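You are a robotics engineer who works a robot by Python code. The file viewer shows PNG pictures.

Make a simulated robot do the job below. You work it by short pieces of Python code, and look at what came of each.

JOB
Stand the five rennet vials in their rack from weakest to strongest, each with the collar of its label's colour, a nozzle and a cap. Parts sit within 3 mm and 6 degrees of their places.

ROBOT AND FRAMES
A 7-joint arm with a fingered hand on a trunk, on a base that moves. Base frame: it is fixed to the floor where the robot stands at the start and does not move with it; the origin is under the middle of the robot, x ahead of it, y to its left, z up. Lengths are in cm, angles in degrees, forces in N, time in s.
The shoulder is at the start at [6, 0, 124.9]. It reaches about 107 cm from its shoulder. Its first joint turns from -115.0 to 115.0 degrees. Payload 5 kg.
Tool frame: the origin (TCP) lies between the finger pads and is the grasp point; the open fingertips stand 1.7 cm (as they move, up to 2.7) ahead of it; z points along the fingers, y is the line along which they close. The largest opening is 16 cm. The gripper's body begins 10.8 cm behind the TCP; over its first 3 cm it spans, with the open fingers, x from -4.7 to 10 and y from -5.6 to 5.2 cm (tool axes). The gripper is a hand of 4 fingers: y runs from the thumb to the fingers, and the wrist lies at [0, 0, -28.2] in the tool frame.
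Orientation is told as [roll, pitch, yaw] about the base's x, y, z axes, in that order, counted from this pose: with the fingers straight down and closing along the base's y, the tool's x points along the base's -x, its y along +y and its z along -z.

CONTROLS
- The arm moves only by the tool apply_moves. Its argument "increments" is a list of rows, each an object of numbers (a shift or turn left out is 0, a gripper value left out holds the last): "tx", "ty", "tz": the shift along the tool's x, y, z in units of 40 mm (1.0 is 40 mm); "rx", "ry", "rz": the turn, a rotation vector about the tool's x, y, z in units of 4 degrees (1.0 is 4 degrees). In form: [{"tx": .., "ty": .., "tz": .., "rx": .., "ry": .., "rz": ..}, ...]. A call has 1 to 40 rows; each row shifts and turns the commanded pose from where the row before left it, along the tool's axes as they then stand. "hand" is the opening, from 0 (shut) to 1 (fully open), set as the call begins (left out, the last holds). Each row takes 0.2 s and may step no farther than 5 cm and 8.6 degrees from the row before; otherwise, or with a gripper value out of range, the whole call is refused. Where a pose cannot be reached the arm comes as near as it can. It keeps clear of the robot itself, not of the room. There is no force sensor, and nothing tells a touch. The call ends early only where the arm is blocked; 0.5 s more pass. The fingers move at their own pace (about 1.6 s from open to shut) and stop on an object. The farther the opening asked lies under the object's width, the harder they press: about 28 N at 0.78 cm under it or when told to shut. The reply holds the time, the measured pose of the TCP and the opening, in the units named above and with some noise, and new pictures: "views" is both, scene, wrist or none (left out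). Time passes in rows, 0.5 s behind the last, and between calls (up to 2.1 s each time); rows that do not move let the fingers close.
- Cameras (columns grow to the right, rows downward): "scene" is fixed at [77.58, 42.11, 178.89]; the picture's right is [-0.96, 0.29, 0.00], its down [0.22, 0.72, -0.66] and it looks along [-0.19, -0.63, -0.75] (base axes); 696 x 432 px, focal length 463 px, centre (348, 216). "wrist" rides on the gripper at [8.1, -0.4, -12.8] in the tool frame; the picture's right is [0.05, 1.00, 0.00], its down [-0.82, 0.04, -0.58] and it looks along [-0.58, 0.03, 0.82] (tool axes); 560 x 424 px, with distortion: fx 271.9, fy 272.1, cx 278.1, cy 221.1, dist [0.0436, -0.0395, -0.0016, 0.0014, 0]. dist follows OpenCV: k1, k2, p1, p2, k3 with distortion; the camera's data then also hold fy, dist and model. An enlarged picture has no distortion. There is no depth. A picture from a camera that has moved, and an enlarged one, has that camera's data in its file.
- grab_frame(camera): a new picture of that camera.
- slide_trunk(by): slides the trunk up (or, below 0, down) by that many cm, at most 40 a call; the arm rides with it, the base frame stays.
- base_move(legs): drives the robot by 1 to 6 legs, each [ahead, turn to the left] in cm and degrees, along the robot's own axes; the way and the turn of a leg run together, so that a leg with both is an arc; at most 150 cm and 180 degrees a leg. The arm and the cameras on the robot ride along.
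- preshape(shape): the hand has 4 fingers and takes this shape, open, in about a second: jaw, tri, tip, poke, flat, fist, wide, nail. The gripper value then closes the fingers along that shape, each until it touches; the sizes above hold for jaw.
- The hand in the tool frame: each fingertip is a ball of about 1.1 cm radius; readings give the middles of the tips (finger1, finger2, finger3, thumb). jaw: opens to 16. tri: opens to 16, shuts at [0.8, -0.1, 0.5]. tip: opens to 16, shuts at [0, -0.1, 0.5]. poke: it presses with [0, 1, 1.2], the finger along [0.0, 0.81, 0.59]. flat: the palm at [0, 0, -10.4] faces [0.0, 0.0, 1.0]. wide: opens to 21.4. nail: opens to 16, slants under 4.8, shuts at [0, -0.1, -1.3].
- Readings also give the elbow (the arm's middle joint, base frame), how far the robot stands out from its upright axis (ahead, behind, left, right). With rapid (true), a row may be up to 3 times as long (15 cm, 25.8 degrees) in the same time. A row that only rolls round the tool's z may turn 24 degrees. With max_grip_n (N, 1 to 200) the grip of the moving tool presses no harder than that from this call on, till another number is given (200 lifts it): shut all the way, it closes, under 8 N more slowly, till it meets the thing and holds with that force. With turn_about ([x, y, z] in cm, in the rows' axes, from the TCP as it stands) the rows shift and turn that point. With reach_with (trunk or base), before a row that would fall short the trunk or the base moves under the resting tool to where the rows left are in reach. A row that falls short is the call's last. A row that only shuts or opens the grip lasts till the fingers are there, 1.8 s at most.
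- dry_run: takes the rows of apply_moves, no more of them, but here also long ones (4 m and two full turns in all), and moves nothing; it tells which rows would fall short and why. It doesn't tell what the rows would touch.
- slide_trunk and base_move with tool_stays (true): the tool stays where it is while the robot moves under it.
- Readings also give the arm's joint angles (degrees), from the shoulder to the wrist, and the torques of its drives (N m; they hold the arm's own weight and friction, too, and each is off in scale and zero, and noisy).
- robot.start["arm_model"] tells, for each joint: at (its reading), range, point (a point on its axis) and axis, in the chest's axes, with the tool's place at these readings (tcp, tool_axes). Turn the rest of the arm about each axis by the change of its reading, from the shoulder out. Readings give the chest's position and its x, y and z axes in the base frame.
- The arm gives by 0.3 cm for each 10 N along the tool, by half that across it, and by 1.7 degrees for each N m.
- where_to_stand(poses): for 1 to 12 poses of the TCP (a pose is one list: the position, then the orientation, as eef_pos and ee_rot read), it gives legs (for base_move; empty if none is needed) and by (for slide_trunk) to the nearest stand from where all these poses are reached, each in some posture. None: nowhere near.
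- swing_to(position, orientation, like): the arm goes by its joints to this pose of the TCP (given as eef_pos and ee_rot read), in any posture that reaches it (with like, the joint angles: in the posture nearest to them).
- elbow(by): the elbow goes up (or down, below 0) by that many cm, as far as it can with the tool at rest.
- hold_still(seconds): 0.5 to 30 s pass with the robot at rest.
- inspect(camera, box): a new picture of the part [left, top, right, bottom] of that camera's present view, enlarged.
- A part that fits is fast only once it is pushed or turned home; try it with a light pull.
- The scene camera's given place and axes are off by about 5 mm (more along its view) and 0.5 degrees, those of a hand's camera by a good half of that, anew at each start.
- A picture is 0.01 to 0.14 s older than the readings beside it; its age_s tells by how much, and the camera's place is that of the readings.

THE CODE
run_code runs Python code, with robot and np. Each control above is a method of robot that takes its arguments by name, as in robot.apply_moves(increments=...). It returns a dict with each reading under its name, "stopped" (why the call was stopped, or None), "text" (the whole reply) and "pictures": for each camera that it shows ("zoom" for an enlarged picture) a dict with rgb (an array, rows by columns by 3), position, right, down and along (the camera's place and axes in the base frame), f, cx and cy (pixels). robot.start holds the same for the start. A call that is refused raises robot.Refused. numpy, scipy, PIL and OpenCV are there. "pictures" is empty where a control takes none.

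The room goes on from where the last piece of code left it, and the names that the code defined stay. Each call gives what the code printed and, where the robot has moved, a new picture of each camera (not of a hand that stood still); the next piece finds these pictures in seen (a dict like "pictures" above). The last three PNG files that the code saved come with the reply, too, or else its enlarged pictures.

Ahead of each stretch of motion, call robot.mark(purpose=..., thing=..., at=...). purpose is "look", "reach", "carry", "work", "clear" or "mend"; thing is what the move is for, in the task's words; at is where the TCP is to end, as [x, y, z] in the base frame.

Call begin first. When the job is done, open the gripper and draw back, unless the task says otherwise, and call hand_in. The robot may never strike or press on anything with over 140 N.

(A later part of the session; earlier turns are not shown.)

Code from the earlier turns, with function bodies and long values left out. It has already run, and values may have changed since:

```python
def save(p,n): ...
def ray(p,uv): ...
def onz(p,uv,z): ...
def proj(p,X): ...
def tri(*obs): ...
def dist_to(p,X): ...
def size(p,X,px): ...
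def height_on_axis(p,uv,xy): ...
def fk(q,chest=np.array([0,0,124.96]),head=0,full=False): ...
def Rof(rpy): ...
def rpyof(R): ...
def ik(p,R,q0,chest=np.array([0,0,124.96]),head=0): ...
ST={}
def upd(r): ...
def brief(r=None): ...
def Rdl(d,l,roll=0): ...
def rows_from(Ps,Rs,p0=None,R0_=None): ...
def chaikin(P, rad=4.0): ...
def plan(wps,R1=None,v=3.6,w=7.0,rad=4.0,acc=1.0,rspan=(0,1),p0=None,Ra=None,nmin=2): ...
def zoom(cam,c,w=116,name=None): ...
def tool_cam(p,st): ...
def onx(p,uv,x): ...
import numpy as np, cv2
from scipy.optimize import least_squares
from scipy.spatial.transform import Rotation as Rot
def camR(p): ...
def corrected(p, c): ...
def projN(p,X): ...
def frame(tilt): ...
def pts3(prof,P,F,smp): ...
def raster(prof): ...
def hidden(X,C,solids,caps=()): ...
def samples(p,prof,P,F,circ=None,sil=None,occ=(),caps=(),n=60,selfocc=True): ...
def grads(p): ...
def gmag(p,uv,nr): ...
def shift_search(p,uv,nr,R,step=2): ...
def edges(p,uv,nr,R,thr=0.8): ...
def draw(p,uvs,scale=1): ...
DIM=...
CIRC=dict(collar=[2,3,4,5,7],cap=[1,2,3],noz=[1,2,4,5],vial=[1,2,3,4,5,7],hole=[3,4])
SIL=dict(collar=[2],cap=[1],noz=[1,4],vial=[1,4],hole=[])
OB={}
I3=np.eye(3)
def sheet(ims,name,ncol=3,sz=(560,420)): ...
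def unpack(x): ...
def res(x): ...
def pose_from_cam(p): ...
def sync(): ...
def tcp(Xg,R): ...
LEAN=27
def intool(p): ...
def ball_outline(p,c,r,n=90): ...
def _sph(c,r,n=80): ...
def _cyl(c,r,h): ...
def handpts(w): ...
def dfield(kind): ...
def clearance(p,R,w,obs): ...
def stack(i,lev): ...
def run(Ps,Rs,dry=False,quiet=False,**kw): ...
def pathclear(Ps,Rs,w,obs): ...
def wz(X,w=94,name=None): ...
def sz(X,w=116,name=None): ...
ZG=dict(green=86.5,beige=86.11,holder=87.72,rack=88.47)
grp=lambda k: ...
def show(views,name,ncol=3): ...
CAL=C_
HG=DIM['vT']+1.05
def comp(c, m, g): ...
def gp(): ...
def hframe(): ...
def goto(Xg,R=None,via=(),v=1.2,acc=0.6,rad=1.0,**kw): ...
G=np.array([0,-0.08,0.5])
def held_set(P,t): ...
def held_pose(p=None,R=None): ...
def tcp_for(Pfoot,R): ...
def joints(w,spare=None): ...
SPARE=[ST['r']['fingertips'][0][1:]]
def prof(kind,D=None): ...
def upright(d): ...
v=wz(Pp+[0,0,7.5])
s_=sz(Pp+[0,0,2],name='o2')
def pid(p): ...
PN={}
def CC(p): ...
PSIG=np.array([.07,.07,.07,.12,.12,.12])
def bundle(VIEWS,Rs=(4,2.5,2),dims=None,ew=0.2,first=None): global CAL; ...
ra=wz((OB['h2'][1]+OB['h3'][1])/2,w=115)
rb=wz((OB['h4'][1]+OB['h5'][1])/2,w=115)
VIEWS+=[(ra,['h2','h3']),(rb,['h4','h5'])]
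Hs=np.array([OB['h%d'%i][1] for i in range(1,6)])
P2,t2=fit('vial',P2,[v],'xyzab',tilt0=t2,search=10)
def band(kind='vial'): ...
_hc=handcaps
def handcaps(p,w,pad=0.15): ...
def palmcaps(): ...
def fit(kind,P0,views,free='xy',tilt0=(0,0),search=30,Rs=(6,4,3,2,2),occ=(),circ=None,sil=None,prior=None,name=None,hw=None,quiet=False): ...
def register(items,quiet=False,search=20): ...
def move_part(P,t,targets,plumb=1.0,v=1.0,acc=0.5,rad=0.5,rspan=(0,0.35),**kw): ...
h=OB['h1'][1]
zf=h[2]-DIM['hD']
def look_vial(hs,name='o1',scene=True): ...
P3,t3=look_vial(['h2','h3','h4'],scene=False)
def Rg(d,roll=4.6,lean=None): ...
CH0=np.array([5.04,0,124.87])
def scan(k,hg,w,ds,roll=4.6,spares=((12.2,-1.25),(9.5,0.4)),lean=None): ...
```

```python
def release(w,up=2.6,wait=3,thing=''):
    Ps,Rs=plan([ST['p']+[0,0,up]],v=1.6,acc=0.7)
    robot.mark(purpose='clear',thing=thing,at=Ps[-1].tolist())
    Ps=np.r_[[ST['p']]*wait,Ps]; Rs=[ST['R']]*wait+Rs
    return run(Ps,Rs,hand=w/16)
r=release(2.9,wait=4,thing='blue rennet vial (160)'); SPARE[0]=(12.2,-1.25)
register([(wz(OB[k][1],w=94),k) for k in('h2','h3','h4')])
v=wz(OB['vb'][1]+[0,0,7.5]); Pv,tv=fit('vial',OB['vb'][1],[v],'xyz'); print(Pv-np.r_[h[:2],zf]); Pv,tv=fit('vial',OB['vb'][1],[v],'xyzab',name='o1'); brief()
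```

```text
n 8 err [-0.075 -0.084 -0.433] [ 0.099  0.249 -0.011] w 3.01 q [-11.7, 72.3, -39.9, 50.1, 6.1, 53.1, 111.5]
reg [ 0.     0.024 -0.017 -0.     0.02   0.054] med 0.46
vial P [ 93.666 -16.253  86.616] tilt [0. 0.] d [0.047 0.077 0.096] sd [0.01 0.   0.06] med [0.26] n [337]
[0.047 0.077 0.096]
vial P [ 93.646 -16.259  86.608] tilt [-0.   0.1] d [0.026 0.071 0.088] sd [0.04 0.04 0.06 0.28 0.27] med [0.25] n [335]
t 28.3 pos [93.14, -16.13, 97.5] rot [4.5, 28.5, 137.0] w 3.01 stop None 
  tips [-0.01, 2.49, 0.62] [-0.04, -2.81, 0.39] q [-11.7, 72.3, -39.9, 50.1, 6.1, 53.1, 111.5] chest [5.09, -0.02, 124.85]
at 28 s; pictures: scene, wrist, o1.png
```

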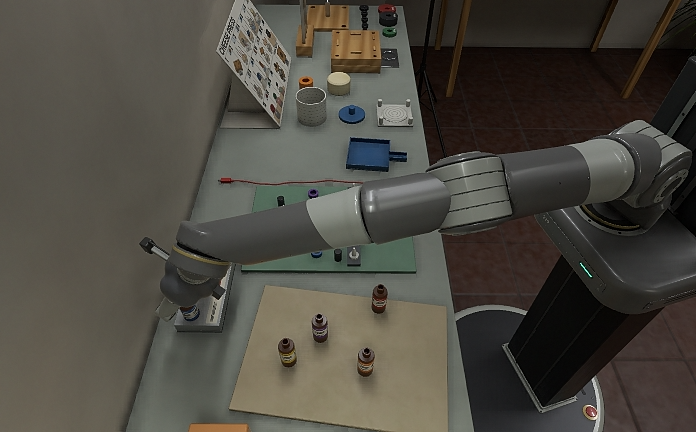

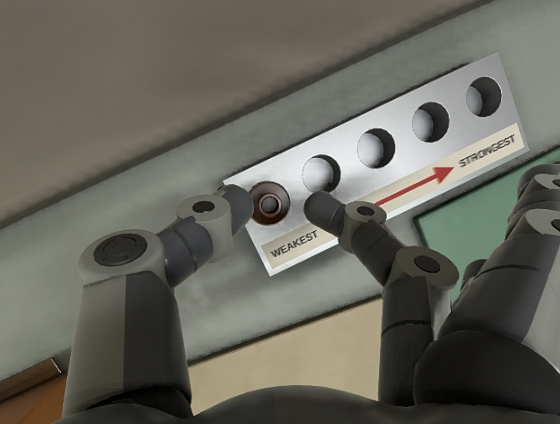

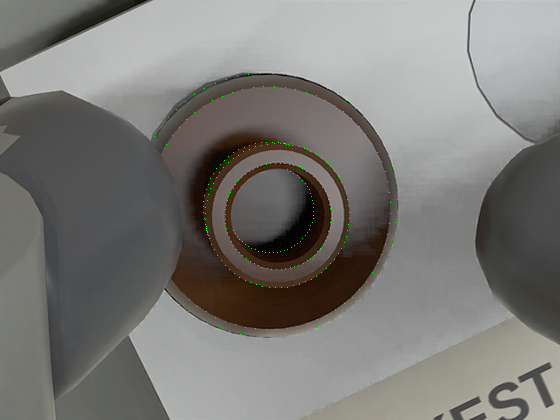

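```python
ZF=86.61; OB['vb'][1]=np.r_[Pv[:2],ZF]
NAME=dict(vb='blue rennet vial (160)',vo='orange rennet vial (200)',vp='purple rennet vial (240)',vy='yellow rennet vial (280)',vr='red rennet vial (300)')
def travel(Xg,R,ztop,w,v=3.6,rad=5,lead=3.0,lead0=1.5,pre=None,**kw):
    """arc from here to the grasp point Xg: up to ztop, across, down"""
    g0=gp(); Xg=np.array(Xg,float); u=(Xg-g0)*[1,1,0]; L=np.linalg.norm(u); u/=L
    wps=[]
    if ztop>g0[2]+0.05: wps.append(np.r_[g0[:2],ztop]+u*min(lead0,L/4))
    if ztop>Xg[2]+0.05: wps.append(np.r_[Xg[:2],ztop]-u*min(lead,L/4))
    wps.append(Xg)
    Gs,Rs=plan(wps,R,v=v,acc=0.9,rad=rad,p0=g0,rspan=(0.03,0.93))
    return np.array([g-Q@G for g,Q in zip(Gs,Rs)]),Rs
def dense(Ps,Rs):
    P=np.vstack([ST['p'],Ps]); R=[ST['R']]+list(Rs); oP=[];oR=[]
    for i in range(len(Ps)):
        for t in(.33,.66,1): oP.append(P[i]*(1-t)+P[i+1]*t); oR.append(R[i+1] if t>.5 else R[i])
    return oP,oR
def reach_vial(k,d):
    R=Rg(d); Xg=OB[k][1]+[0,0,HG]
    Ps,Rs=travel(Xg+[0,0,2.2],R,99.5,2.9)
    c=pathclear(*dense(Ps,Rs),2.9,OB); print('clear',c); t=run(Ps,Rs,dry=True)
    assert c[0]>0.5 and 'every row' in t
    robot.mark(purpose='reach',thing=NAME[k],at=tcp(Xg,R).tolist())
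    run(Ps,Rs)
    v=wz(OB[k][1]+[0,0,7.5]); P,_=fit('vial',OB[k][1],[v],'xyz',name='o1',prior=[3,3,.1,1,1]); print('off',hframe()@(P+[0,0,HG]-gp()))
    return P,R
P,R=reach_vial('vo',-52)
```

```text
clear (1.27, 'vo', 44)
15 every row is in reach
n 15 err [0.086 0.332 0.133] [-0.048 -0.04  -0.082] w 3.01 q [-63.9, 47.2, -51.4, 117.1, 9.0, 31.7, 142.2]
vial P [61.37   5.763 87.048] tilt [0. 0.] d [-0.049 -0.017  0.054] sd [0.01 0.   0.05] med [0.24] n [373]
off [ 0.192  0.32  -2.279]
at 32 s; pictures: scene, wrist, o1.png
```

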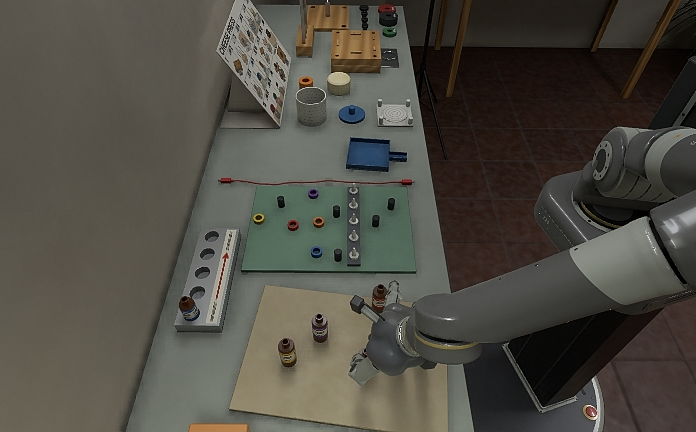

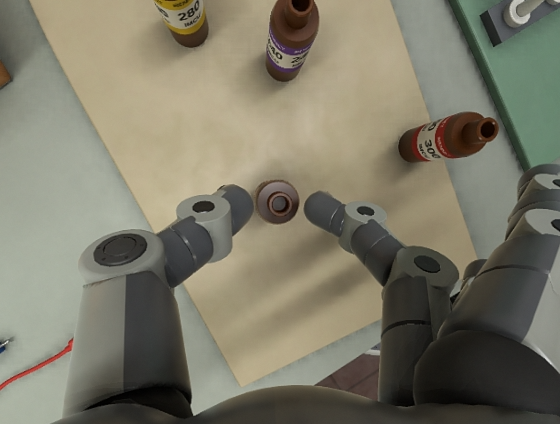

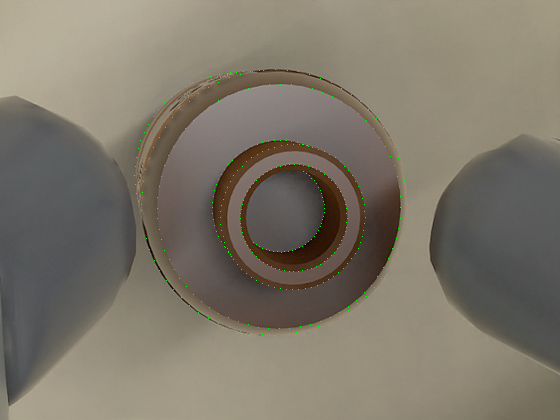

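```python
print('last held neck in tool',ST['hP']+ST['hF']@[0,0,HG])
G=np.array([0,-0.17,0.5])
def descend(k,P,R,hg,zview,tol=0.09,zt=0.15,kindprior=[3,3,.12,1,1]):
    kind=OB[k][0]; Xg=P+[0,0,hg]
    goto(Xg,R,via=[Xg+[0,0,1.0]],v=1.1,acc=0.55)
    for i in range(3):
        v=wz(P+[0,0,zview]); P,_=fit(kind,np.r_[P[:2],OB[k][1][2]],[v],'xyz',name='o1',prior=kindprior)
        off=hframe()@(P+[0,0,hg]-gp()); print('off',off)
        if (abs(off[0])<tol*1.4 and abs(off[1])<tol and abs(off[2])<zt) or i==2: break
        goto(P+[0,0,hg])
    return P
def grip(k,P,N,zview,rows=6):
    r=upd(robot.apply_moves(increments=[{}]*rows,hand=0.0,max_grip_n=N)); sync(); SPARE[0]=r['fingertips'][0][1:]
    print('w',r['width'],r['fingertips'],r['time_s'])
    v=wz(P+[0,0,zview]); P2,t2=fit(OB[k][0],P,[v],'xyzab',name='o2'); held_set(P2,t2); return P2,t2
P=descend('vo',P,R,HG,7.5)
```

```text
last held neck in tool [-0.142 -0.298  0.769]
n 4 err [-0.027 -0.103 -0.008] [ 0.002 -0.033 -0.091] w 3.01 q [-62.0, 49.1, -49.1, 117.5, 11.4, 28.5, 142.4]
vial P [61.36   5.777 87.051] tilt [0. 0.] d [-0.01   0.014  0.057] sd [0.01 0.   0.04] med [0.29] n [349]
off [-0.082 -0.085  0.011]
at 33 s; pictures: scene, wrist, o1.png
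```

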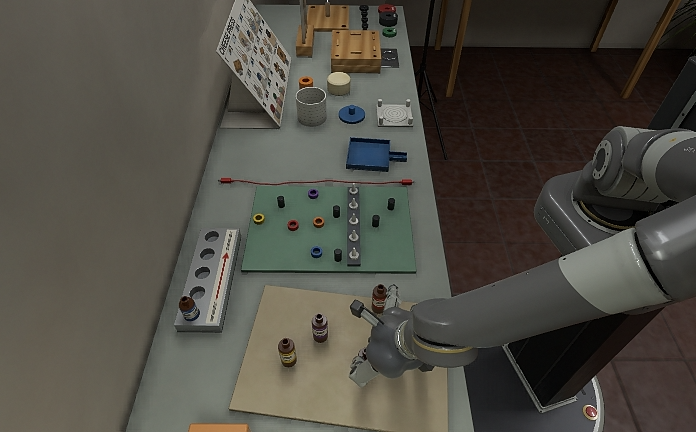

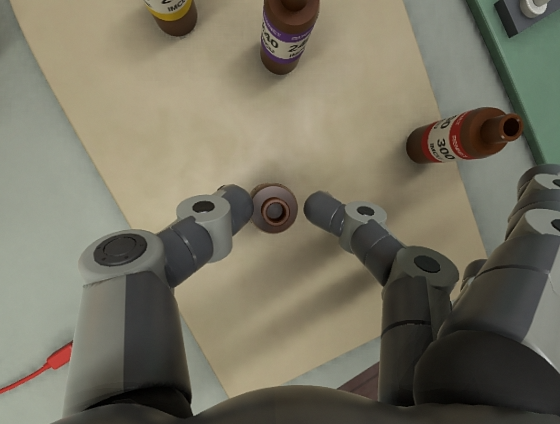

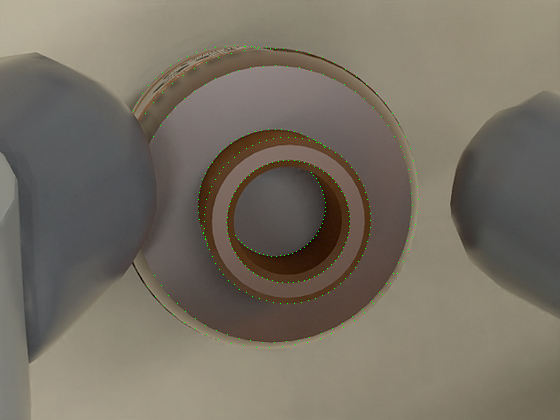

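```python
P2,t2=grip('vo',P,10,7.5,rows=1); print('neck in tool',ST['hP']+ST['hF']@[0,0,HG]); brief()
```

```text
w 1.82 [[3.02, 12.27, -1.38], [-0.04, 1.88, 0.58], [-2.99, 12.25, -1.45], [0.01, -1.98, 0.43]] 33.9
vial P [60.973  5.613 87.267] tilt [-0.4  1.2] d [-0.387 -0.164  0.216] sd [0.03 0.04 0.09 0.33 0.24] med [0.86] n [199]
neck in tool [-0.034  0.006  0.279]
t 33.9 pos [61.22, 5.72, 95.5] rot [5.1, 26.8, 130.2] w 1.82 stop None 
  tips [-0.04, 1.88, 0.58] [0.01, -1.98, 0.43] q [-62.0, 49.0, -49.1, 117.5, 11.3, 28.5, 142.4] chest [4.96, 0.01, 124.82]
at 34 s; pictures: scene, wrist, o2.png
```

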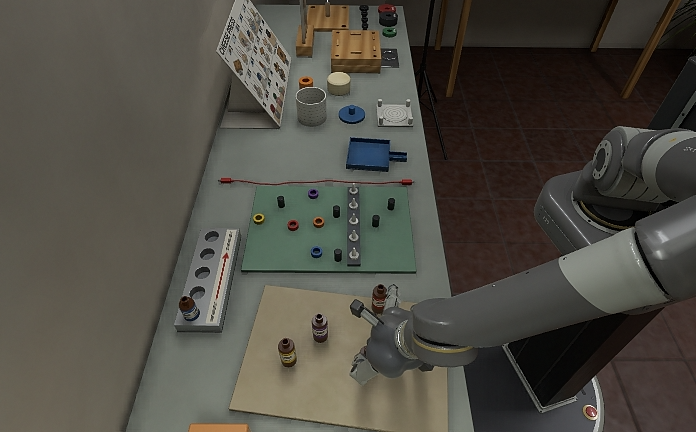

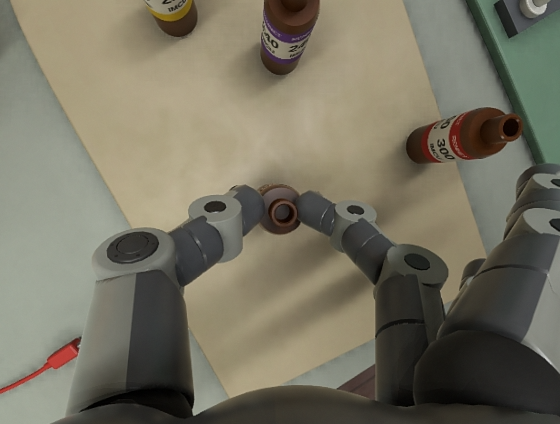

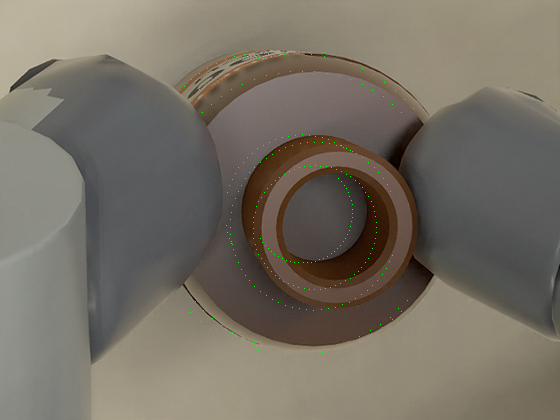

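```python
r=upd(robot.hold_still(seconds=1.0)); sync(); SPARE[0]=r['fingertips'][0][1:]; print('w',r['width'],r['fingertips'],r['time_s'])
v=wz(P+[0,0,7.5]); P2,t2=fit('vial',P,[v],'xyzab',name='o2',search=60,Rs=(12,8,6,4,3,2)); held_set(P2,t2); print('neck in tool',ST['hP']+ST['hF']@[0,0,HG])
```

```text
w 1.51 [[2.97, 9.95, 0.15], [-0.1, 1.76, 0.52], [-3.04, 9.92, 0.23], [0.0, -1.67, 0.29]] 34.9
vial P [60.932  5.673 87.068] tilt [0.1 0. ] d [-0.428 -0.104  0.017] sd [0.04 0.04 0.06 0.27 0.3 ] med [0.28] n [246]
neck in tool [-0.309  0.044  0.502]
at 35 s; pictures: scene, wrist, o2.png
```

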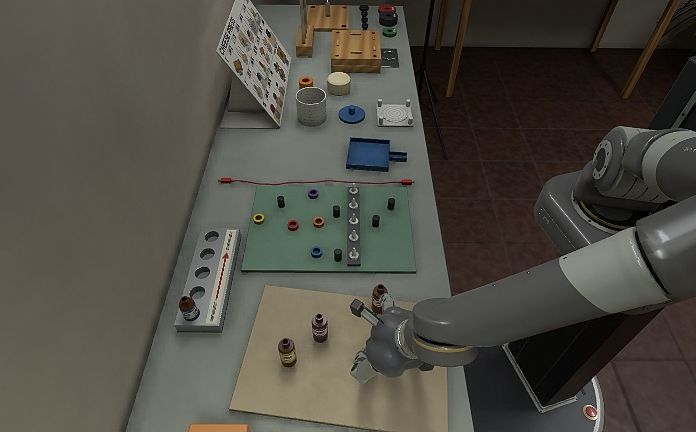

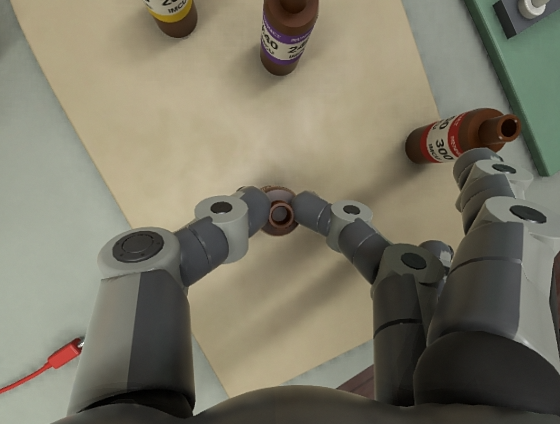

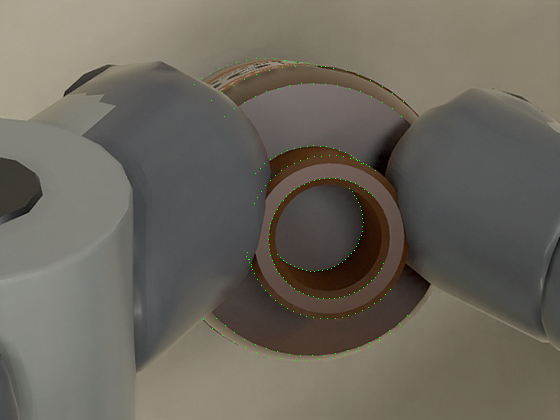

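```python
r=upd(robot.hold_still(seconds=1.0)); sync(); SPARE[0]=r['fingertips'][0][1:]; print('w',r['width'],r['fingertips'],r['time_s'])
v=wz(P+[0,0,7.5]); P2,t2=fit('vial',P2,[v],'xyzab',name='o2',search=20); held_set(P2,t2); print('neck in tool',ST['hP']+ST['hF']@[0,0,HG])
s_=sz(P+[0,0,7],name='o3')
```

```text
w 1.51 [[3.0, 9.45, 0.5], [-0.1, 1.76, 0.52], [-3.03, 9.47, 0.3], [0.0, -1.67, 0.29]] 35.9
vial P [60.927  5.67  87.069] tilt [0.1 0.1] d [-0.005 -0.002  0.001] sd [0.04 0.04 0.06 0.27 0.29] med [0.29] n [247]
neck in tool [-0.308  0.044  0.502]
at 36 s; pictures: scene, wrist, o2.png, o3.png
```

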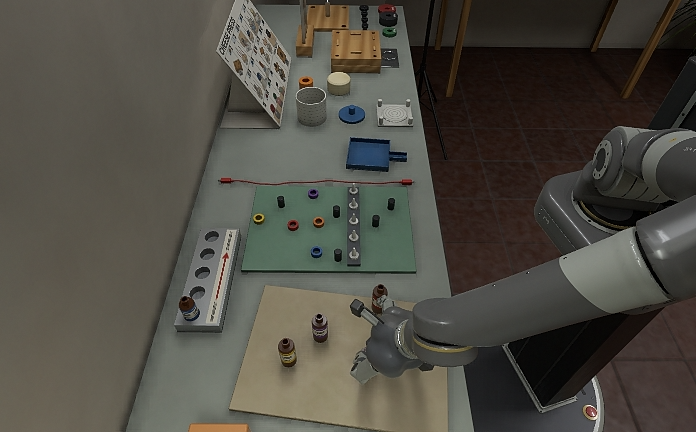

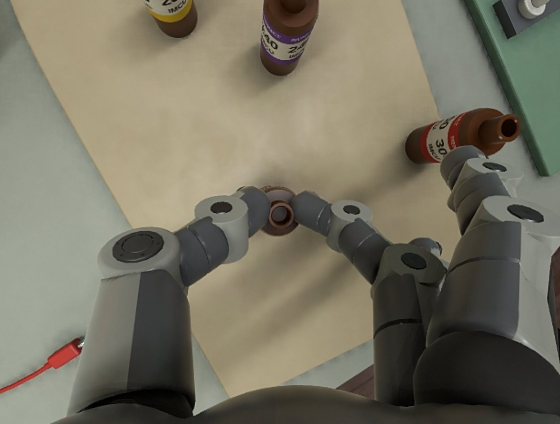

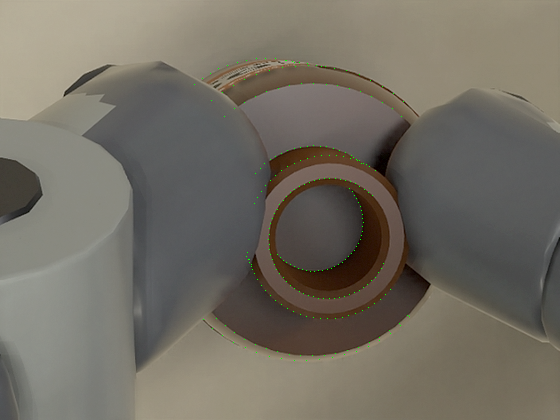

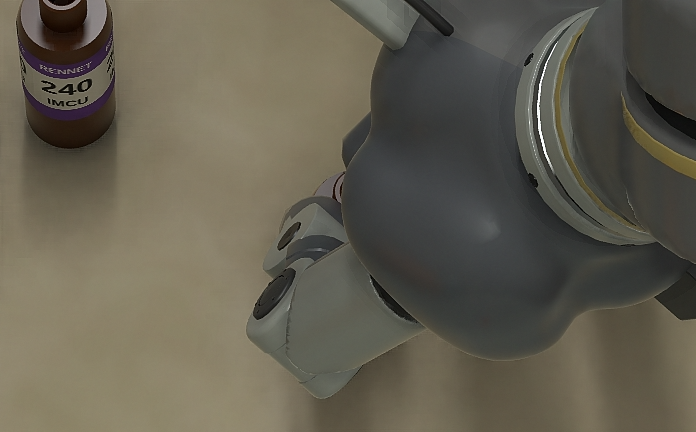

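```python
h=OB['h2'][1]; Rh=upright(-60)
robot.mark(purpose='carry',thing=NAME['vo']+' to the second hole',at=tcp_for(np.r_[h[:2],ZF],Rh).tolist())
r=goto(gp()+[0,0,2.5],v=1.5,acc=0.7)
Pp,tp_=held_pose(); v=wz(Pp+[0,0,7.5]); P2,t2=fit('vial',Pp,[v],'xyzab',tilt0=tp_,name='o1'); held_set(P2,t2); print('neck in tool',ST['hP']+ST['hF']@[0,0,HG])
for d in(-55,-60,-65,-70):
    Rh=upright(d); p=tcp_for(np.r_[h[:2],ZF],Rh)
    print(d,[clearance(p,Rh,w,{'vb':OB['vb']}) for w in(1.3,2.7)],ik(p,Rh,np.array([-10,70,-40,48,5,55,120.]),CH0))
```

```text
n 4 err [-0.015 -0.05  -0.168] [0.049 0.056 0.069] w 1.28 q [-63.8, 46.6, -51.9, 118.0, 9.3, 31.3, 141.2]
vial P [60.865  5.679 89.316] tilt [0.4 0.7] d [-0.039  0.051 -0.086] sd [0.05 0.04 0.06 0.32 0.34] med [0.35] n [220]
neck in tool [-0.336 -0.001  0.581]
-55 [(0.91, 'vb'), (0.78, 'vb')] (array([ -5.944,  77.67 , -40.683,  41.007,   2.387,  60.94 , 118.101]), np.float64(0.00013033068796643817))
-60 [(1.17, 'vb'), (1.09, 'vb')] (array([ -4.873,  80.554, -42.825,  34.699,   0.859,  67.478, 122.103]), np.float64(0.00028989047631357203))
-65 [(1.41, 'vb'), (1.45, 'vb')] (array([ -2.419,  84.412, -45.018,  25.265,  -1.267,  75.972, 125.672]), np.float64(0.0007716607035594907))
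-70 [(1.7, 'vb'), (1.7, 'vb')] (array([  2.193,  89.24 , -44.308,  11.621,  -7.268,  86.307, 129.295]), np.float64(0.380290977387108))
at 37 s; pictures: scene, wrist, o1.png
```

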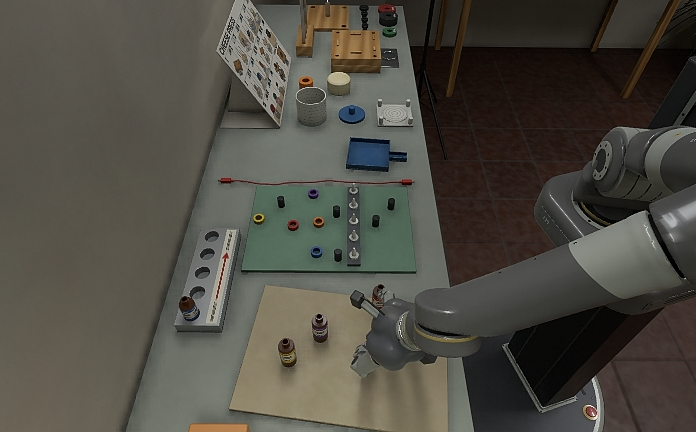

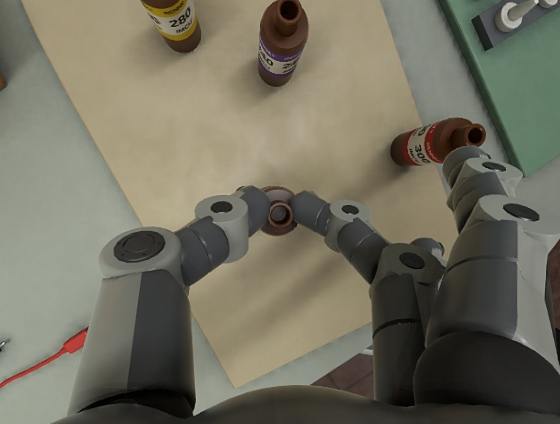

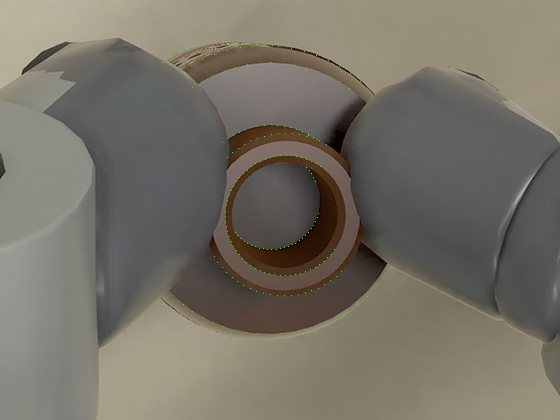

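```python
def partclear(k,Ps,Rs,skip=()):
    kind=OB[k][0]; pr=prof(kind); rr=pr[:,0].max(); best=(9,None)
    for p,R in zip(*dense(Ps,Rs)):
        f=p+R@ST['hP']+[0,0,-1.0 if kind=='noz' else 0]
        for j,(kd,Q) in OB.items():
            if j==k or kd=='hole' or j in skip: continue
            q=prof(kd); c=max(np.hypot(*(f-Q)[:2])-rr-q[:,0].max(),f[2]-Q[2]-q[:,1].max())
            if c<best[0]: best=(round(float(c),2),j)
    return best
def carry(k,foot,d,zfoot,skip=(),v=3.4,lead=3.0,lead0=1.0,rad=6,minc=0.5):
    """carry the held part so that its foot arcs over zfoot and comes down plumb at foot"""
    R=upright(d); f0=held_pose()[0]; foot=np.array(foot,float); u=(foot-f0)*[1,1,0]; u/=np.linalg.norm(u)
    Fs,Rs=plan([np.r_[f0[:2],zfoot]+u*lead0,np.r_[foot[:2],zfoot]-u*lead,foot+[0,0,min(1.5,(zfoot-foot[2])/3)],foot],R,v=v,acc=0.8,rad=rad,p0=f0,rspan=(0.08,0.92))
    Ps=np.array([f-Q@ST['hP'] for f,Q in zip(Fs,Rs)])
    c=pathclear(*dense(Ps,Rs),ST['r']['width'],{a:b for a,b in OB.items() if a!=k}); c2=partclear(k,Ps,Rs,skip); print('clear hand',c,'part',c2); t=run(Ps,Rs,dry=True)
    assert c[0]>minc and c2[0]>0.8 and 'every row' in t
    return run(Ps,Rs)
def look_vial(hs,name='o1',scene=True):
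    Pp,tp_=held_pose(); ST['occ']=[(prof('vial'),Pp,frame(tp_))]
    register([(wz(OB[k][1]+[0,0,7.5*(k[0]=='v')],w=94),k) for k in hs]); ST['occ']=()
    v=wz(Pp+[0,0,7.5]); P2,t2=fit('vial',Pp,[v],'xyzab',tilt0=tp_,name=name)
    if scene:
        s_=sz(Pp+[0,0,2]); occ=[(prof('vial'),OB[k][1],I3) for k in OB if k[0]=='v' and OB[k][1][0]>85]
        P2,t2=fit('vial',P2,[v,s_],'xyzab',tilt0=t2,search=0,occ=occ,name=name)
    return P2,t2
r=carry('vo',h+[0,0,1.2],-56,98.2)
P3,t3=look_vial(['h3','h4','h5']); print('foot-hole',P3-h)
```

```text
clear hand (2.91, 'wall', 56) part (1.8, 'vb')
20 every row is in reach
n 20 err [ 0.169 -0.026  0.064] [0.028 0.255 0.1  ] w 1.15 q [-6.4, 76.7, -44.3, 39.1, 4.2, 65.8, 115.7]
reg [-0.047 -0.055  0.033  0.077 -0.079  0.018] med 0.45
vial P [ 92.251 -21.525  89.885] tilt [-0.1 -0.1] d [ 0.156 -0.022 -0.083] sd [0.05 0.04 0.06 0.3  0.33] med [0.29] n [200]
vial P [ 92.295 -21.49   89.859] tilt [ 0.2 -0.5] d [ 0.044  0.036 -0.026] sd [0.03 0.03 0.05 0.22 0.22] med [0.37 0.57] n [202, 51]
foot-hole [ 0.331 -0.008  1.155]
at 42 s; pictures: scene, wrist, o1.png
```

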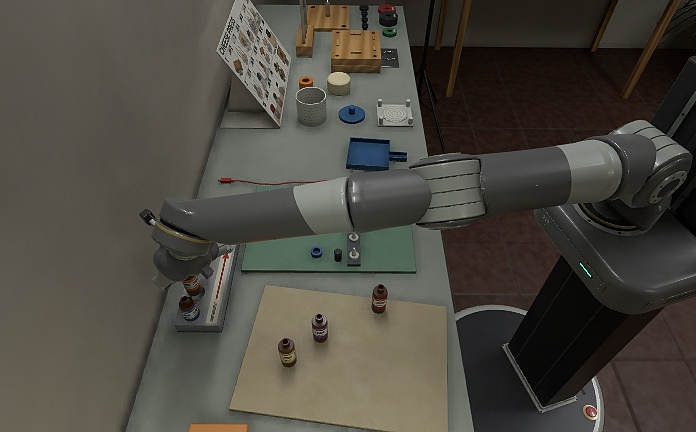

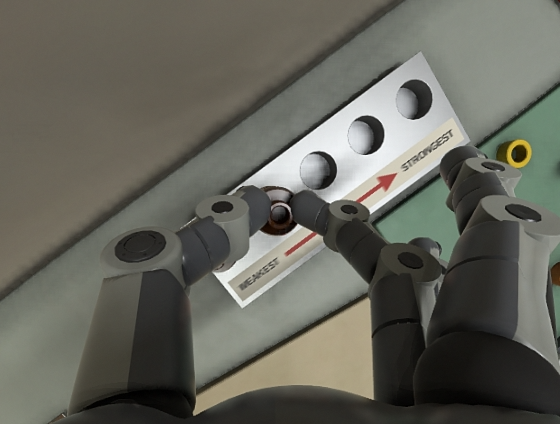

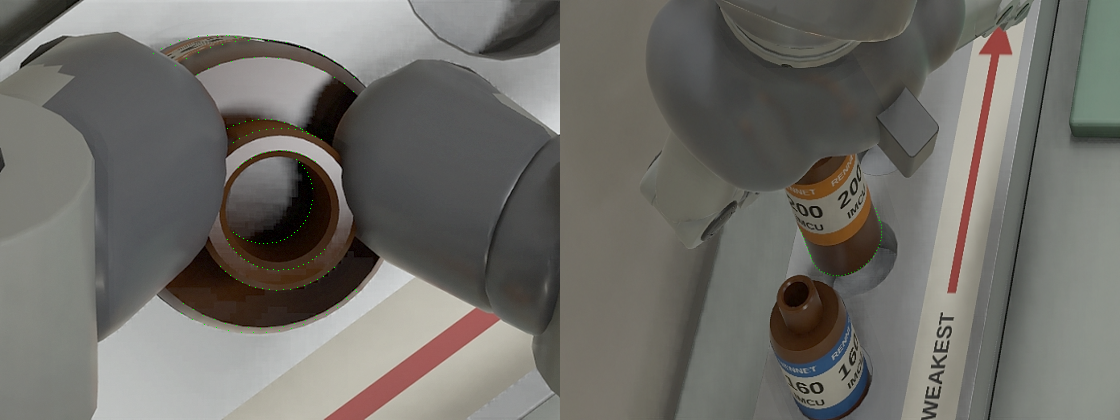

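```python
r=move_part(P3,t3,[h+[0,0,0.4],np.r_[h[:2],ZF+0.7]],v=0.9,acc=0.45,plumb=0.7)
P3,t3=look_vial(['h3','h4','h5'],scene=False); print('foot-floor',P3-np.r_[h[:2],ZF])
assert np.hypot(*(P3-h)[:2])<0.25 and P3[2]<87.8
r=move_part(P3,t3,[np.r_[h[:2],ZF+0.3],np.r_[h[:2],ZF-0.03]],v=0.5,acc=0.4,plumb=0.5,rspan=(0,.6))
P3,t3=look_vial(['h3','h4','h5'],scene=False); print('foot-floor',P3-np.r_[h[:2],ZF])
```

```text
n 5 err [-0.183  0.009 -0.196] [ 0.129 -0.458  0.034] w 1.1 q [-6.9, 77.9, -43.8, 41.1, 5.3, 62.3, 117.3]
reg [-0.084 -0.024 -0.027  0.078 -0.052  0.016] med 0.52
vial P [ 91.899 -21.428  87.205] tilt [ 0.1 -0.9] d [0.047 0.025 0.09 ] sd [0.05 0.04 0.06 0.32 0.37] med [0.34] n [194]
foot-floor [-0.066  0.053  0.595]
n 3 err [-0.02  -0.084  0.166] [ 0.211  0.105 -0.058] w 1.1 q [-6.1, 79.1, -43.8, 38.9, 5.0, 63.7, 117.1]
reg [-0.091 -0.039  0.035  0.06  -0.106 -0.021] med 0.48
vial P [ 92.014 -21.532  86.694] tilt [ 0.2 -0.8] d [ 0.085  0.001 -0.051] sd [0.05 0.04 0.07 0.33 0.37] med [0.59] n [196]
foot-floor [ 0.049 -0.05   0.084]
at 44 s; pictures: scene, wrist, o1.png
```

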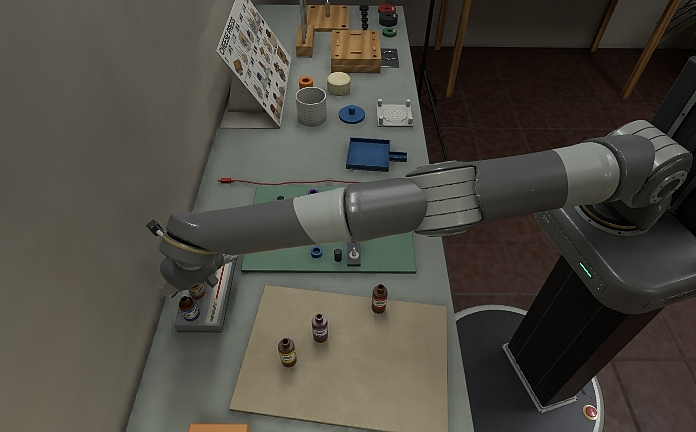

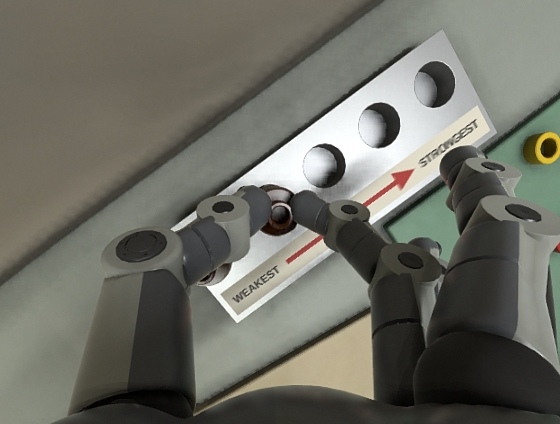

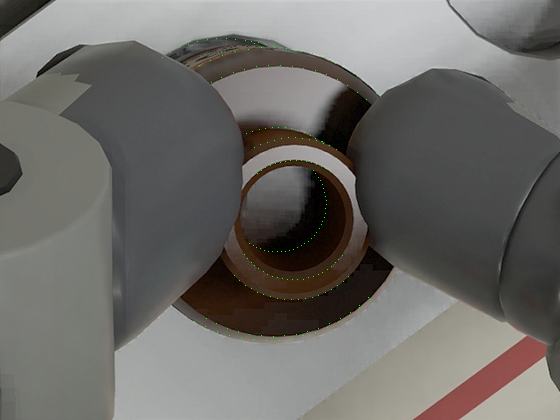

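```python
OB['vo'][1]=np.r_[P3[:2],ZF]
G=np.array([0,-0.08,0.5]); HG=DIM['vT']+1.17
def let_go(w,thing,up=2.4,wait=4):
    r=release(w,up=up,wait=wait,thing=thing); SPARE[0]=(12.2,-1.25); return r
def check_vial(k,hs,hk):
    register([(wz(OB[j][1]+[0,0,7.5*(j[0]=='v')],w=94),j) for j in hs])
    v=wz(OB[k][1]+[0,0,7.5]); Pv,tv=fit('vial',OB[k][1],[v],'xyzab',quiet=True); Pv,_=fit('vial',OB[k][1],[v],'xyz',name='o2',quiet=True)
    print(k,'stands',Pv-np.r_[OB[hk][1][:2],ZF],'tilt',tv.round(1),ST['fit']); OB[k][1]=np.r_[Pv[:2],ZF]
let_go(2.9,NAME['vo']); check_vial('vo',['h3','h4','h5'],'h2')
scan('vp',HG,2.9,[-60,-50,-40,-30])
```

```text
n 8 err [ 0.164  0.005 -0.174] [-0.055 -0.093  0.026] w 3.03 q [-6.2, 77.3, -44.1, 39.2, 4.3, 65.4, 115.8]
reg [ 0.004 -0.015  0.046  0.007 -0.021  0.027] med 0.44
vo stands [-0.086 -0.05   0.041] tilt [-0.1  0.1] {'med': [0.3033010324880649], 'inl': [0.8482384823848238], 'n': [369]}
vp (-60, (0.25, 'vr'), [-41, 50, -42, 106, -1, 32, 147], 0.0)
vp (-50, (1.67, 'vr'), [-41, 48, -41, 111, 2, 24, 138], 0.0)
vp (-40, (3.22, 'vr'), [-39, 45, -38, 114, 5, 16, 129], 0.0)
vp (-30, (3.77, 'vy'), [-34, 41, -34, 118, 6, 9, 119], 0.0)
at 47 s; pictures: scene, wrist, o2.png
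```

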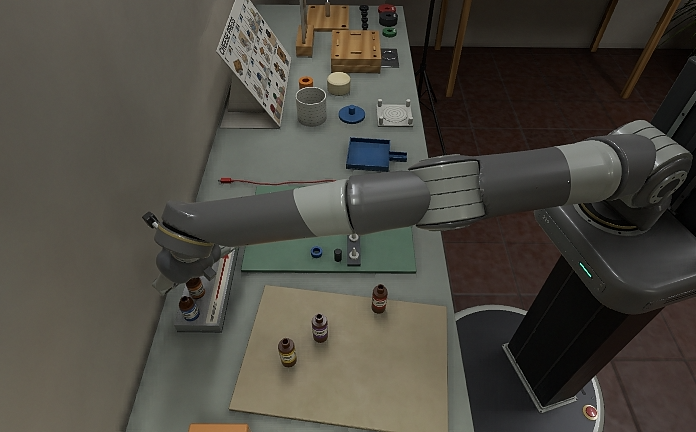

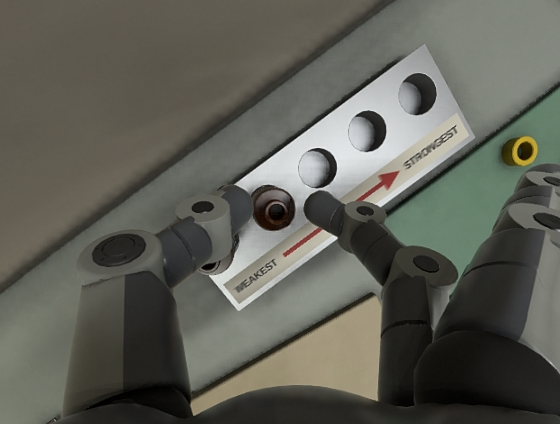

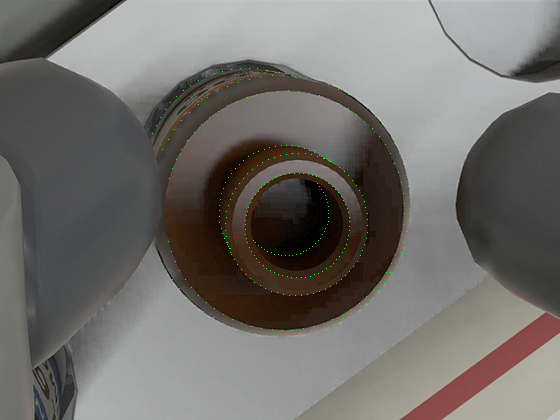

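```python
P,R=reach_vial('vp',-44)
assert ST['fit']['med'][0]<0.5 and np.hypot(*(P-OB['vp'][1])[:2])<0.5
P=descend('vp',P,R,HG,7.5)
```

```text
clear (1.33, 'vp', 38)
13 every row is in reach
n 13 err [-0.078  0.02   0.123] [ 0.124  0.305 -0.018] w 3.03 q [-44.0, 45.6, -45.1, 112.9, 11.9, 22.9, 123.3]
vial P [68.071 -3.995 87.107] tilt [0. 0.] d [-0.08  -0.018  0.112] sd [0.01 0.   0.05] med [0.33] n [356]
off [ 0.027  0.028 -2.209]
n 4 err [ 0.068  0.012 -0.092] [-0.056 -0.024 -0.024] w 3.03 q [-42.9, 47.9, -43.3, 112.9, 14.0, 19.8, 124.1]
vial P [68.152 -3.993 87.042] tilt [0. 0.] d [0.081 0.002 0.048] sd [0.01 0.   0.04] med [0.29] n [362]
off [ 0.015 -0.002  0.027]
at 51 s; pictures: scene, wrist, o1.png
```

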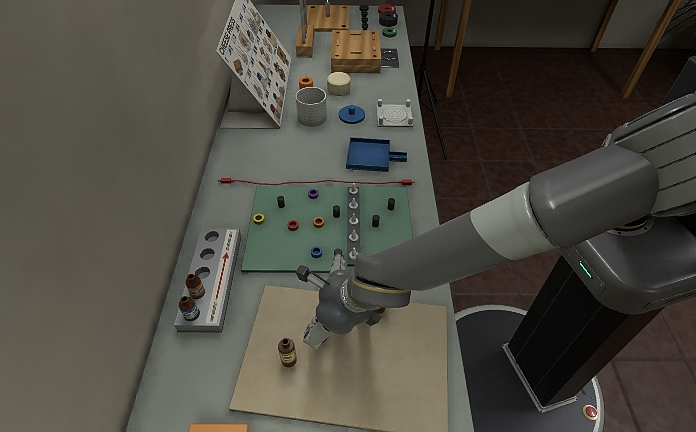

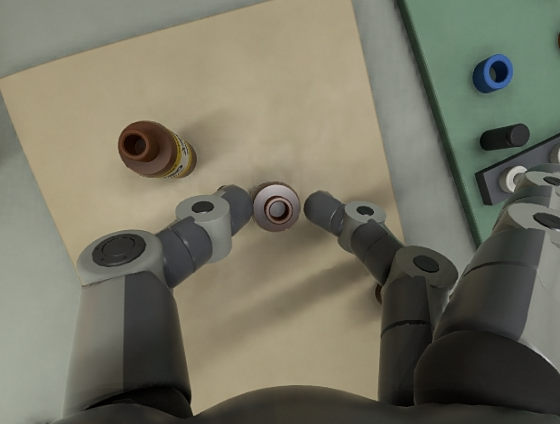

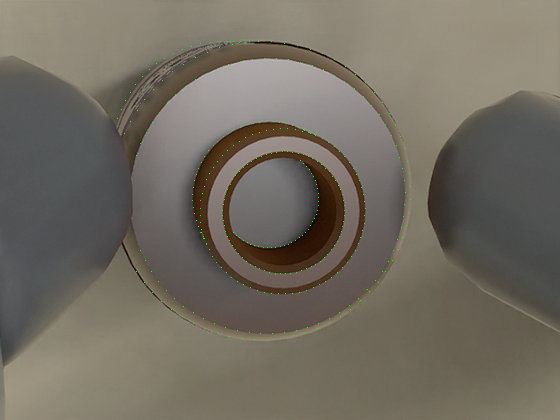

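```python
P2,t2=grip('vp',P,7,7.5,rows=8); print('neck in tool',ST['hP']+ST['hF']@[0,0,HG])
```

```text
w 1.48 [[3.01, 9.92, 0.31], [-0.01, 1.51, 0.64], [-2.96, 10.05, 0.32], [-0.05, -2.05, 0.27]] 53.6
vial P [68.081 -3.963 87.134] tilt [-0.   0.2] d [-0.071  0.03   0.092] sd [0.03 0.04 0.05 0.3  0.22] med [0.24] n [250]
neck in tool [ 0.002 -0.175  0.548]
at 54 s; pictures: scene, wrist, o2.png
```

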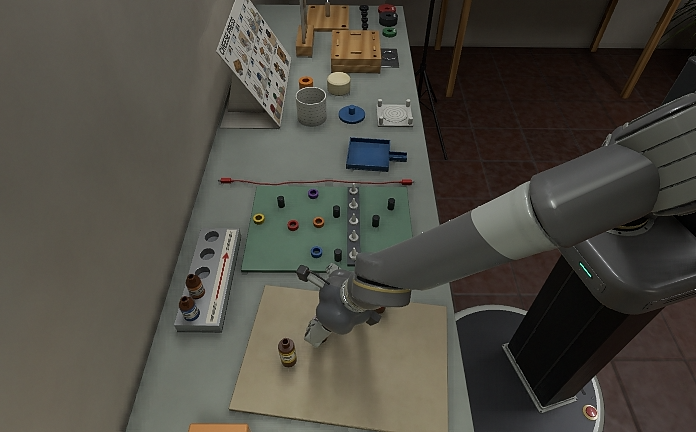

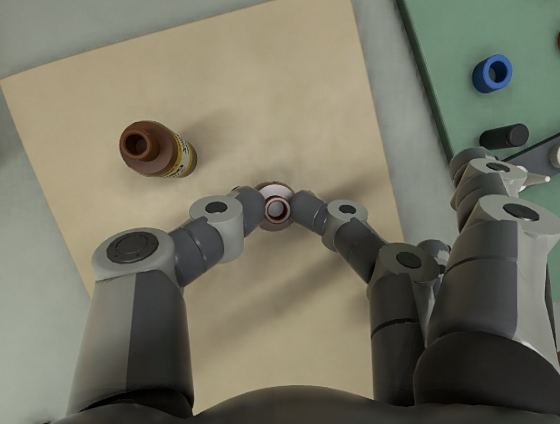

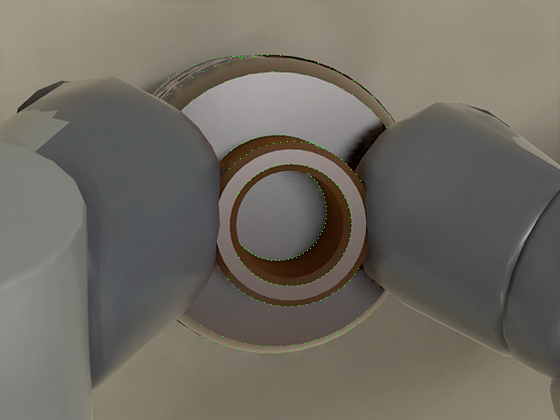

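```python
h=OB['h3'][1]; Rh=upright(-58)
robot.mark(purpose='carry',thing=NAME['vp']+' to the third hole',at=tcp_for(np.r_[h[:2],ZF],Rh).tolist())
n0=ST['hP']+ST['hF']@[0,0,HG]
r=goto(gp()+[0,0,2.5],v=1.5,acc=0.7)
Pp,tp_=held_pose(); v=wz(Pp+[0,0,7.5]); P2,t2=fit('vial',Pp,[v],'xyzab',tilt0=tp_,name='o2'); held_set(P2,t2); n1=ST['hP']+ST['hF']@[0,0,HG]; print('neck in tool',n1)
assert np.linalg.norm(n1-n0)<0.2 and ST['fit']['med'][0]<0.6
r=carry('vp',h+[0,0,1.2],-58,96.8)
P3,t3=look_vial(['h4','h5']); print('foot-hole',P3-h)
```

```text
n 4 err [ 0.085  0.052 -0.176] [ 0.005  0.095 -0.013] w 1.23 q [-44.8, 45.4, -45.9, 113.0, 12.3, 23.0, 123.1]
vial P [68.251 -4.033 89.3  ] tilt [-0.9 -0.2] d [ 0.1   -0.123 -0.157] sd [0.04 0.05 0.06 0.34 0.27] med [0.39] n [212]
neck in tool [-0.046 -0.215  0.697]
clear hand (3.09, 'wall', 44) part (1.44, 'vo')
16 every row is in reach
n 16 err [ 0.055 -0.008  0.173] [-0.191 -0.102 -0.01 ] w 1.21 q [-3.4, 74.8, -43.8, 42.9, 6.1, 63.6, 113.0]
reg [-0.068 -0.092 -0.004  0.137 -0.081 -0.051] med 0.42
vial P [ 90.648 -26.773  90.085] tilt [-0.5 -0.9] d [ 0.257 -0.094  0.007] sd [0.03 0.03 0.07 0.23 0.21] med [0.24] n [217]
vial P [ 90.655 -26.764  90.045] tilt [-0.4 -1. ] d [ 0.007  0.009 -0.04 ] sd [0.02 0.03 0.05 0.2  0.16] med [0.29 0.7 ] n [216, 67]
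foot-hole [ 0.334 -0.122  1.341]
at 59 s; pictures: scene, wrist, o2.png, o1.png
```

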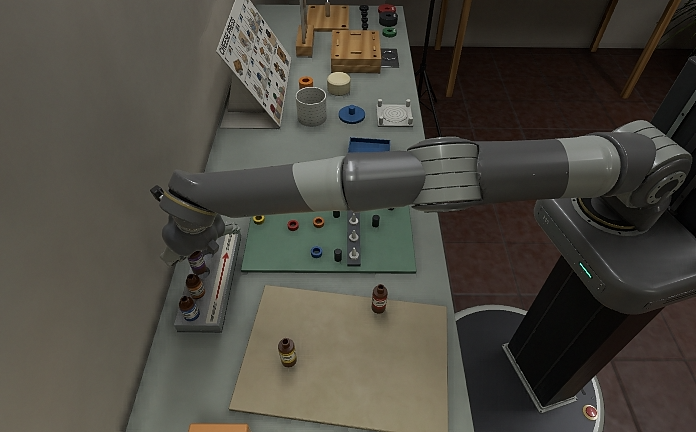

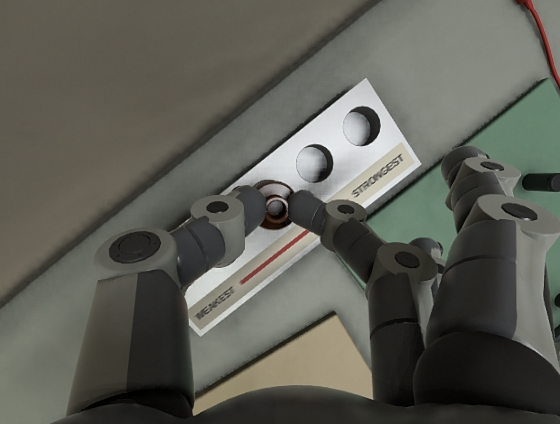

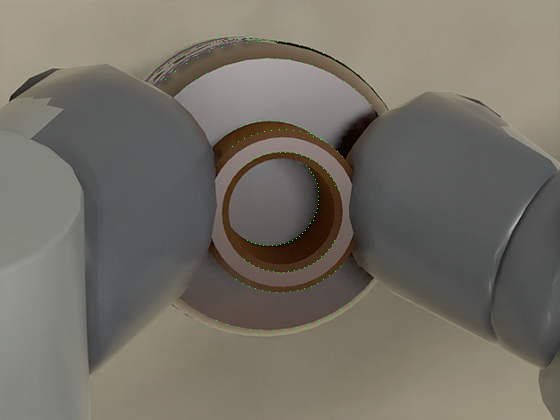

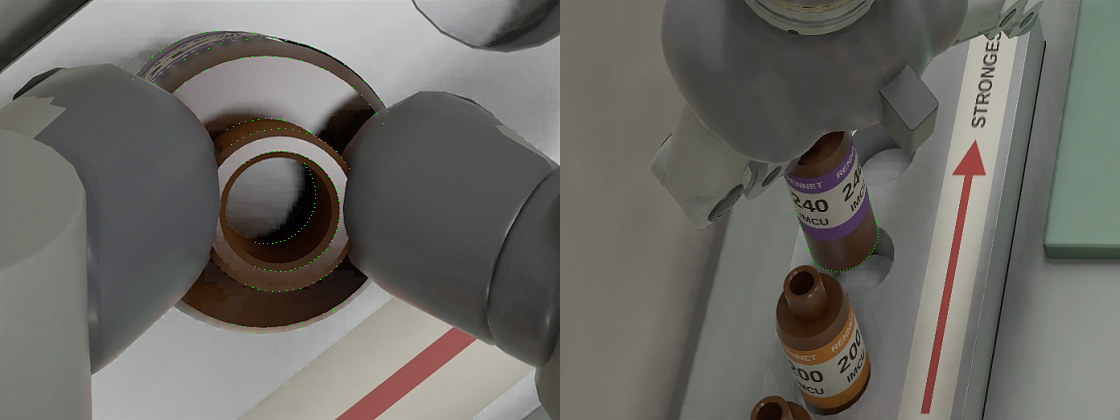

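```python
def insert_vial(k,hk,P3,t3,hs):
    h=OB[hk][1]
    move_part(P3,t3,[h+[0,0,0.4],np.r_[h[:2],ZF+0.7]],v=0.9,acc=0.45,plumb=0.7)
    P3,t3=look_vial(hs,scene=False); print('foot-floor',P3-np.r_[h[:2],ZF])
    assert np.hypot(*(P3-h)[:2])<0.28 and P3[2]<87.8
    move_part(P3,t3,[np.r_[h[:2],ZF+0.3],np.r_[h[:2],ZF-0.05]],v=0.5,acc=0.4,plumb=0.5,rspan=(0,.6))
    P3,t3=look_vial(hs,scene=False); print('foot-floor',P3-np.r_[h[:2],ZF])
    assert P3[2]<ZF+0.25
    OB[k][1]=np.r_[P3[:2],ZF]
    let_go(2.9,NAME[k]); check_vial(k,hs,hk)
insert_vial('vp','h3',P3,t3,['h4','h5'])
scan('vy',HG,2.9,[-60,-50,-40])
```

```text
n 5 err [-0.083  0.04  -0.163] [-0.059  0.     0.079] w 1.08 q [-3.2, 76.9, -43.3, 42.5, 6.6, 62.5, 113.8]
reg [-0.051 -0.035 -0.042  0.075 -0.017 -0.028] med 0.56
vial P [ 90.182 -26.613  87.206] tilt [-0.1 -0.7] d [-0.056 -0.002  0.059] sd [0.03 0.03 0.07 0.25 0.25] med [0.3] n [198]
foot-floor [-0.138  0.03   0.596]
n 3 err [0.165 0.061 0.144] [-0.078 -0.357  0.048] w 1.08 q [-2.6, 78.1, -43.3, 40.6, 6.5, 63.1, 114.1]
reg [-0.006 -0.063  0.006  0.075 -0.002 -0.019] med 0.41
vial P [ 90.506 -26.621  86.68 ] tilt [ 0.  -0.7] d [-0.035 -0.027 -0.026] sd [0.04 0.03 0.07 0.25 0.31] med [0.35] n [194]
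foot-floor [0.185 0.022 0.07 ]
n 8 err [ 0.064 -0.052  0.059] [0.197 0.406 0.086] w 2.91 q [-2.3, 76.6, -43.7, 39.6, 5.3, 66.3, 112.4]
reg [-0.009 -0.055  0.009  0.074 -0.006 -0.013] med 0.42
vp stands [0.148 0.008 0.044] tilt [0.  0.2] {'med': [0.2828382934407344], 'inl': [0.9060773480662984], 'n': [362]}
vy (-60, (9, None), [-36, 56, -37, 89, -8, 44, 149], 0.0)
vy (-50, (9, None), [-36, 53, -36, 94, -5, 35, 141], 0.0)
vy (-40, (9, None), [-35, 51, -34, 98, -3, 27, 133], 0.0)
at 64 s; pictures: scene, wrist, o1.png, o2.png
```

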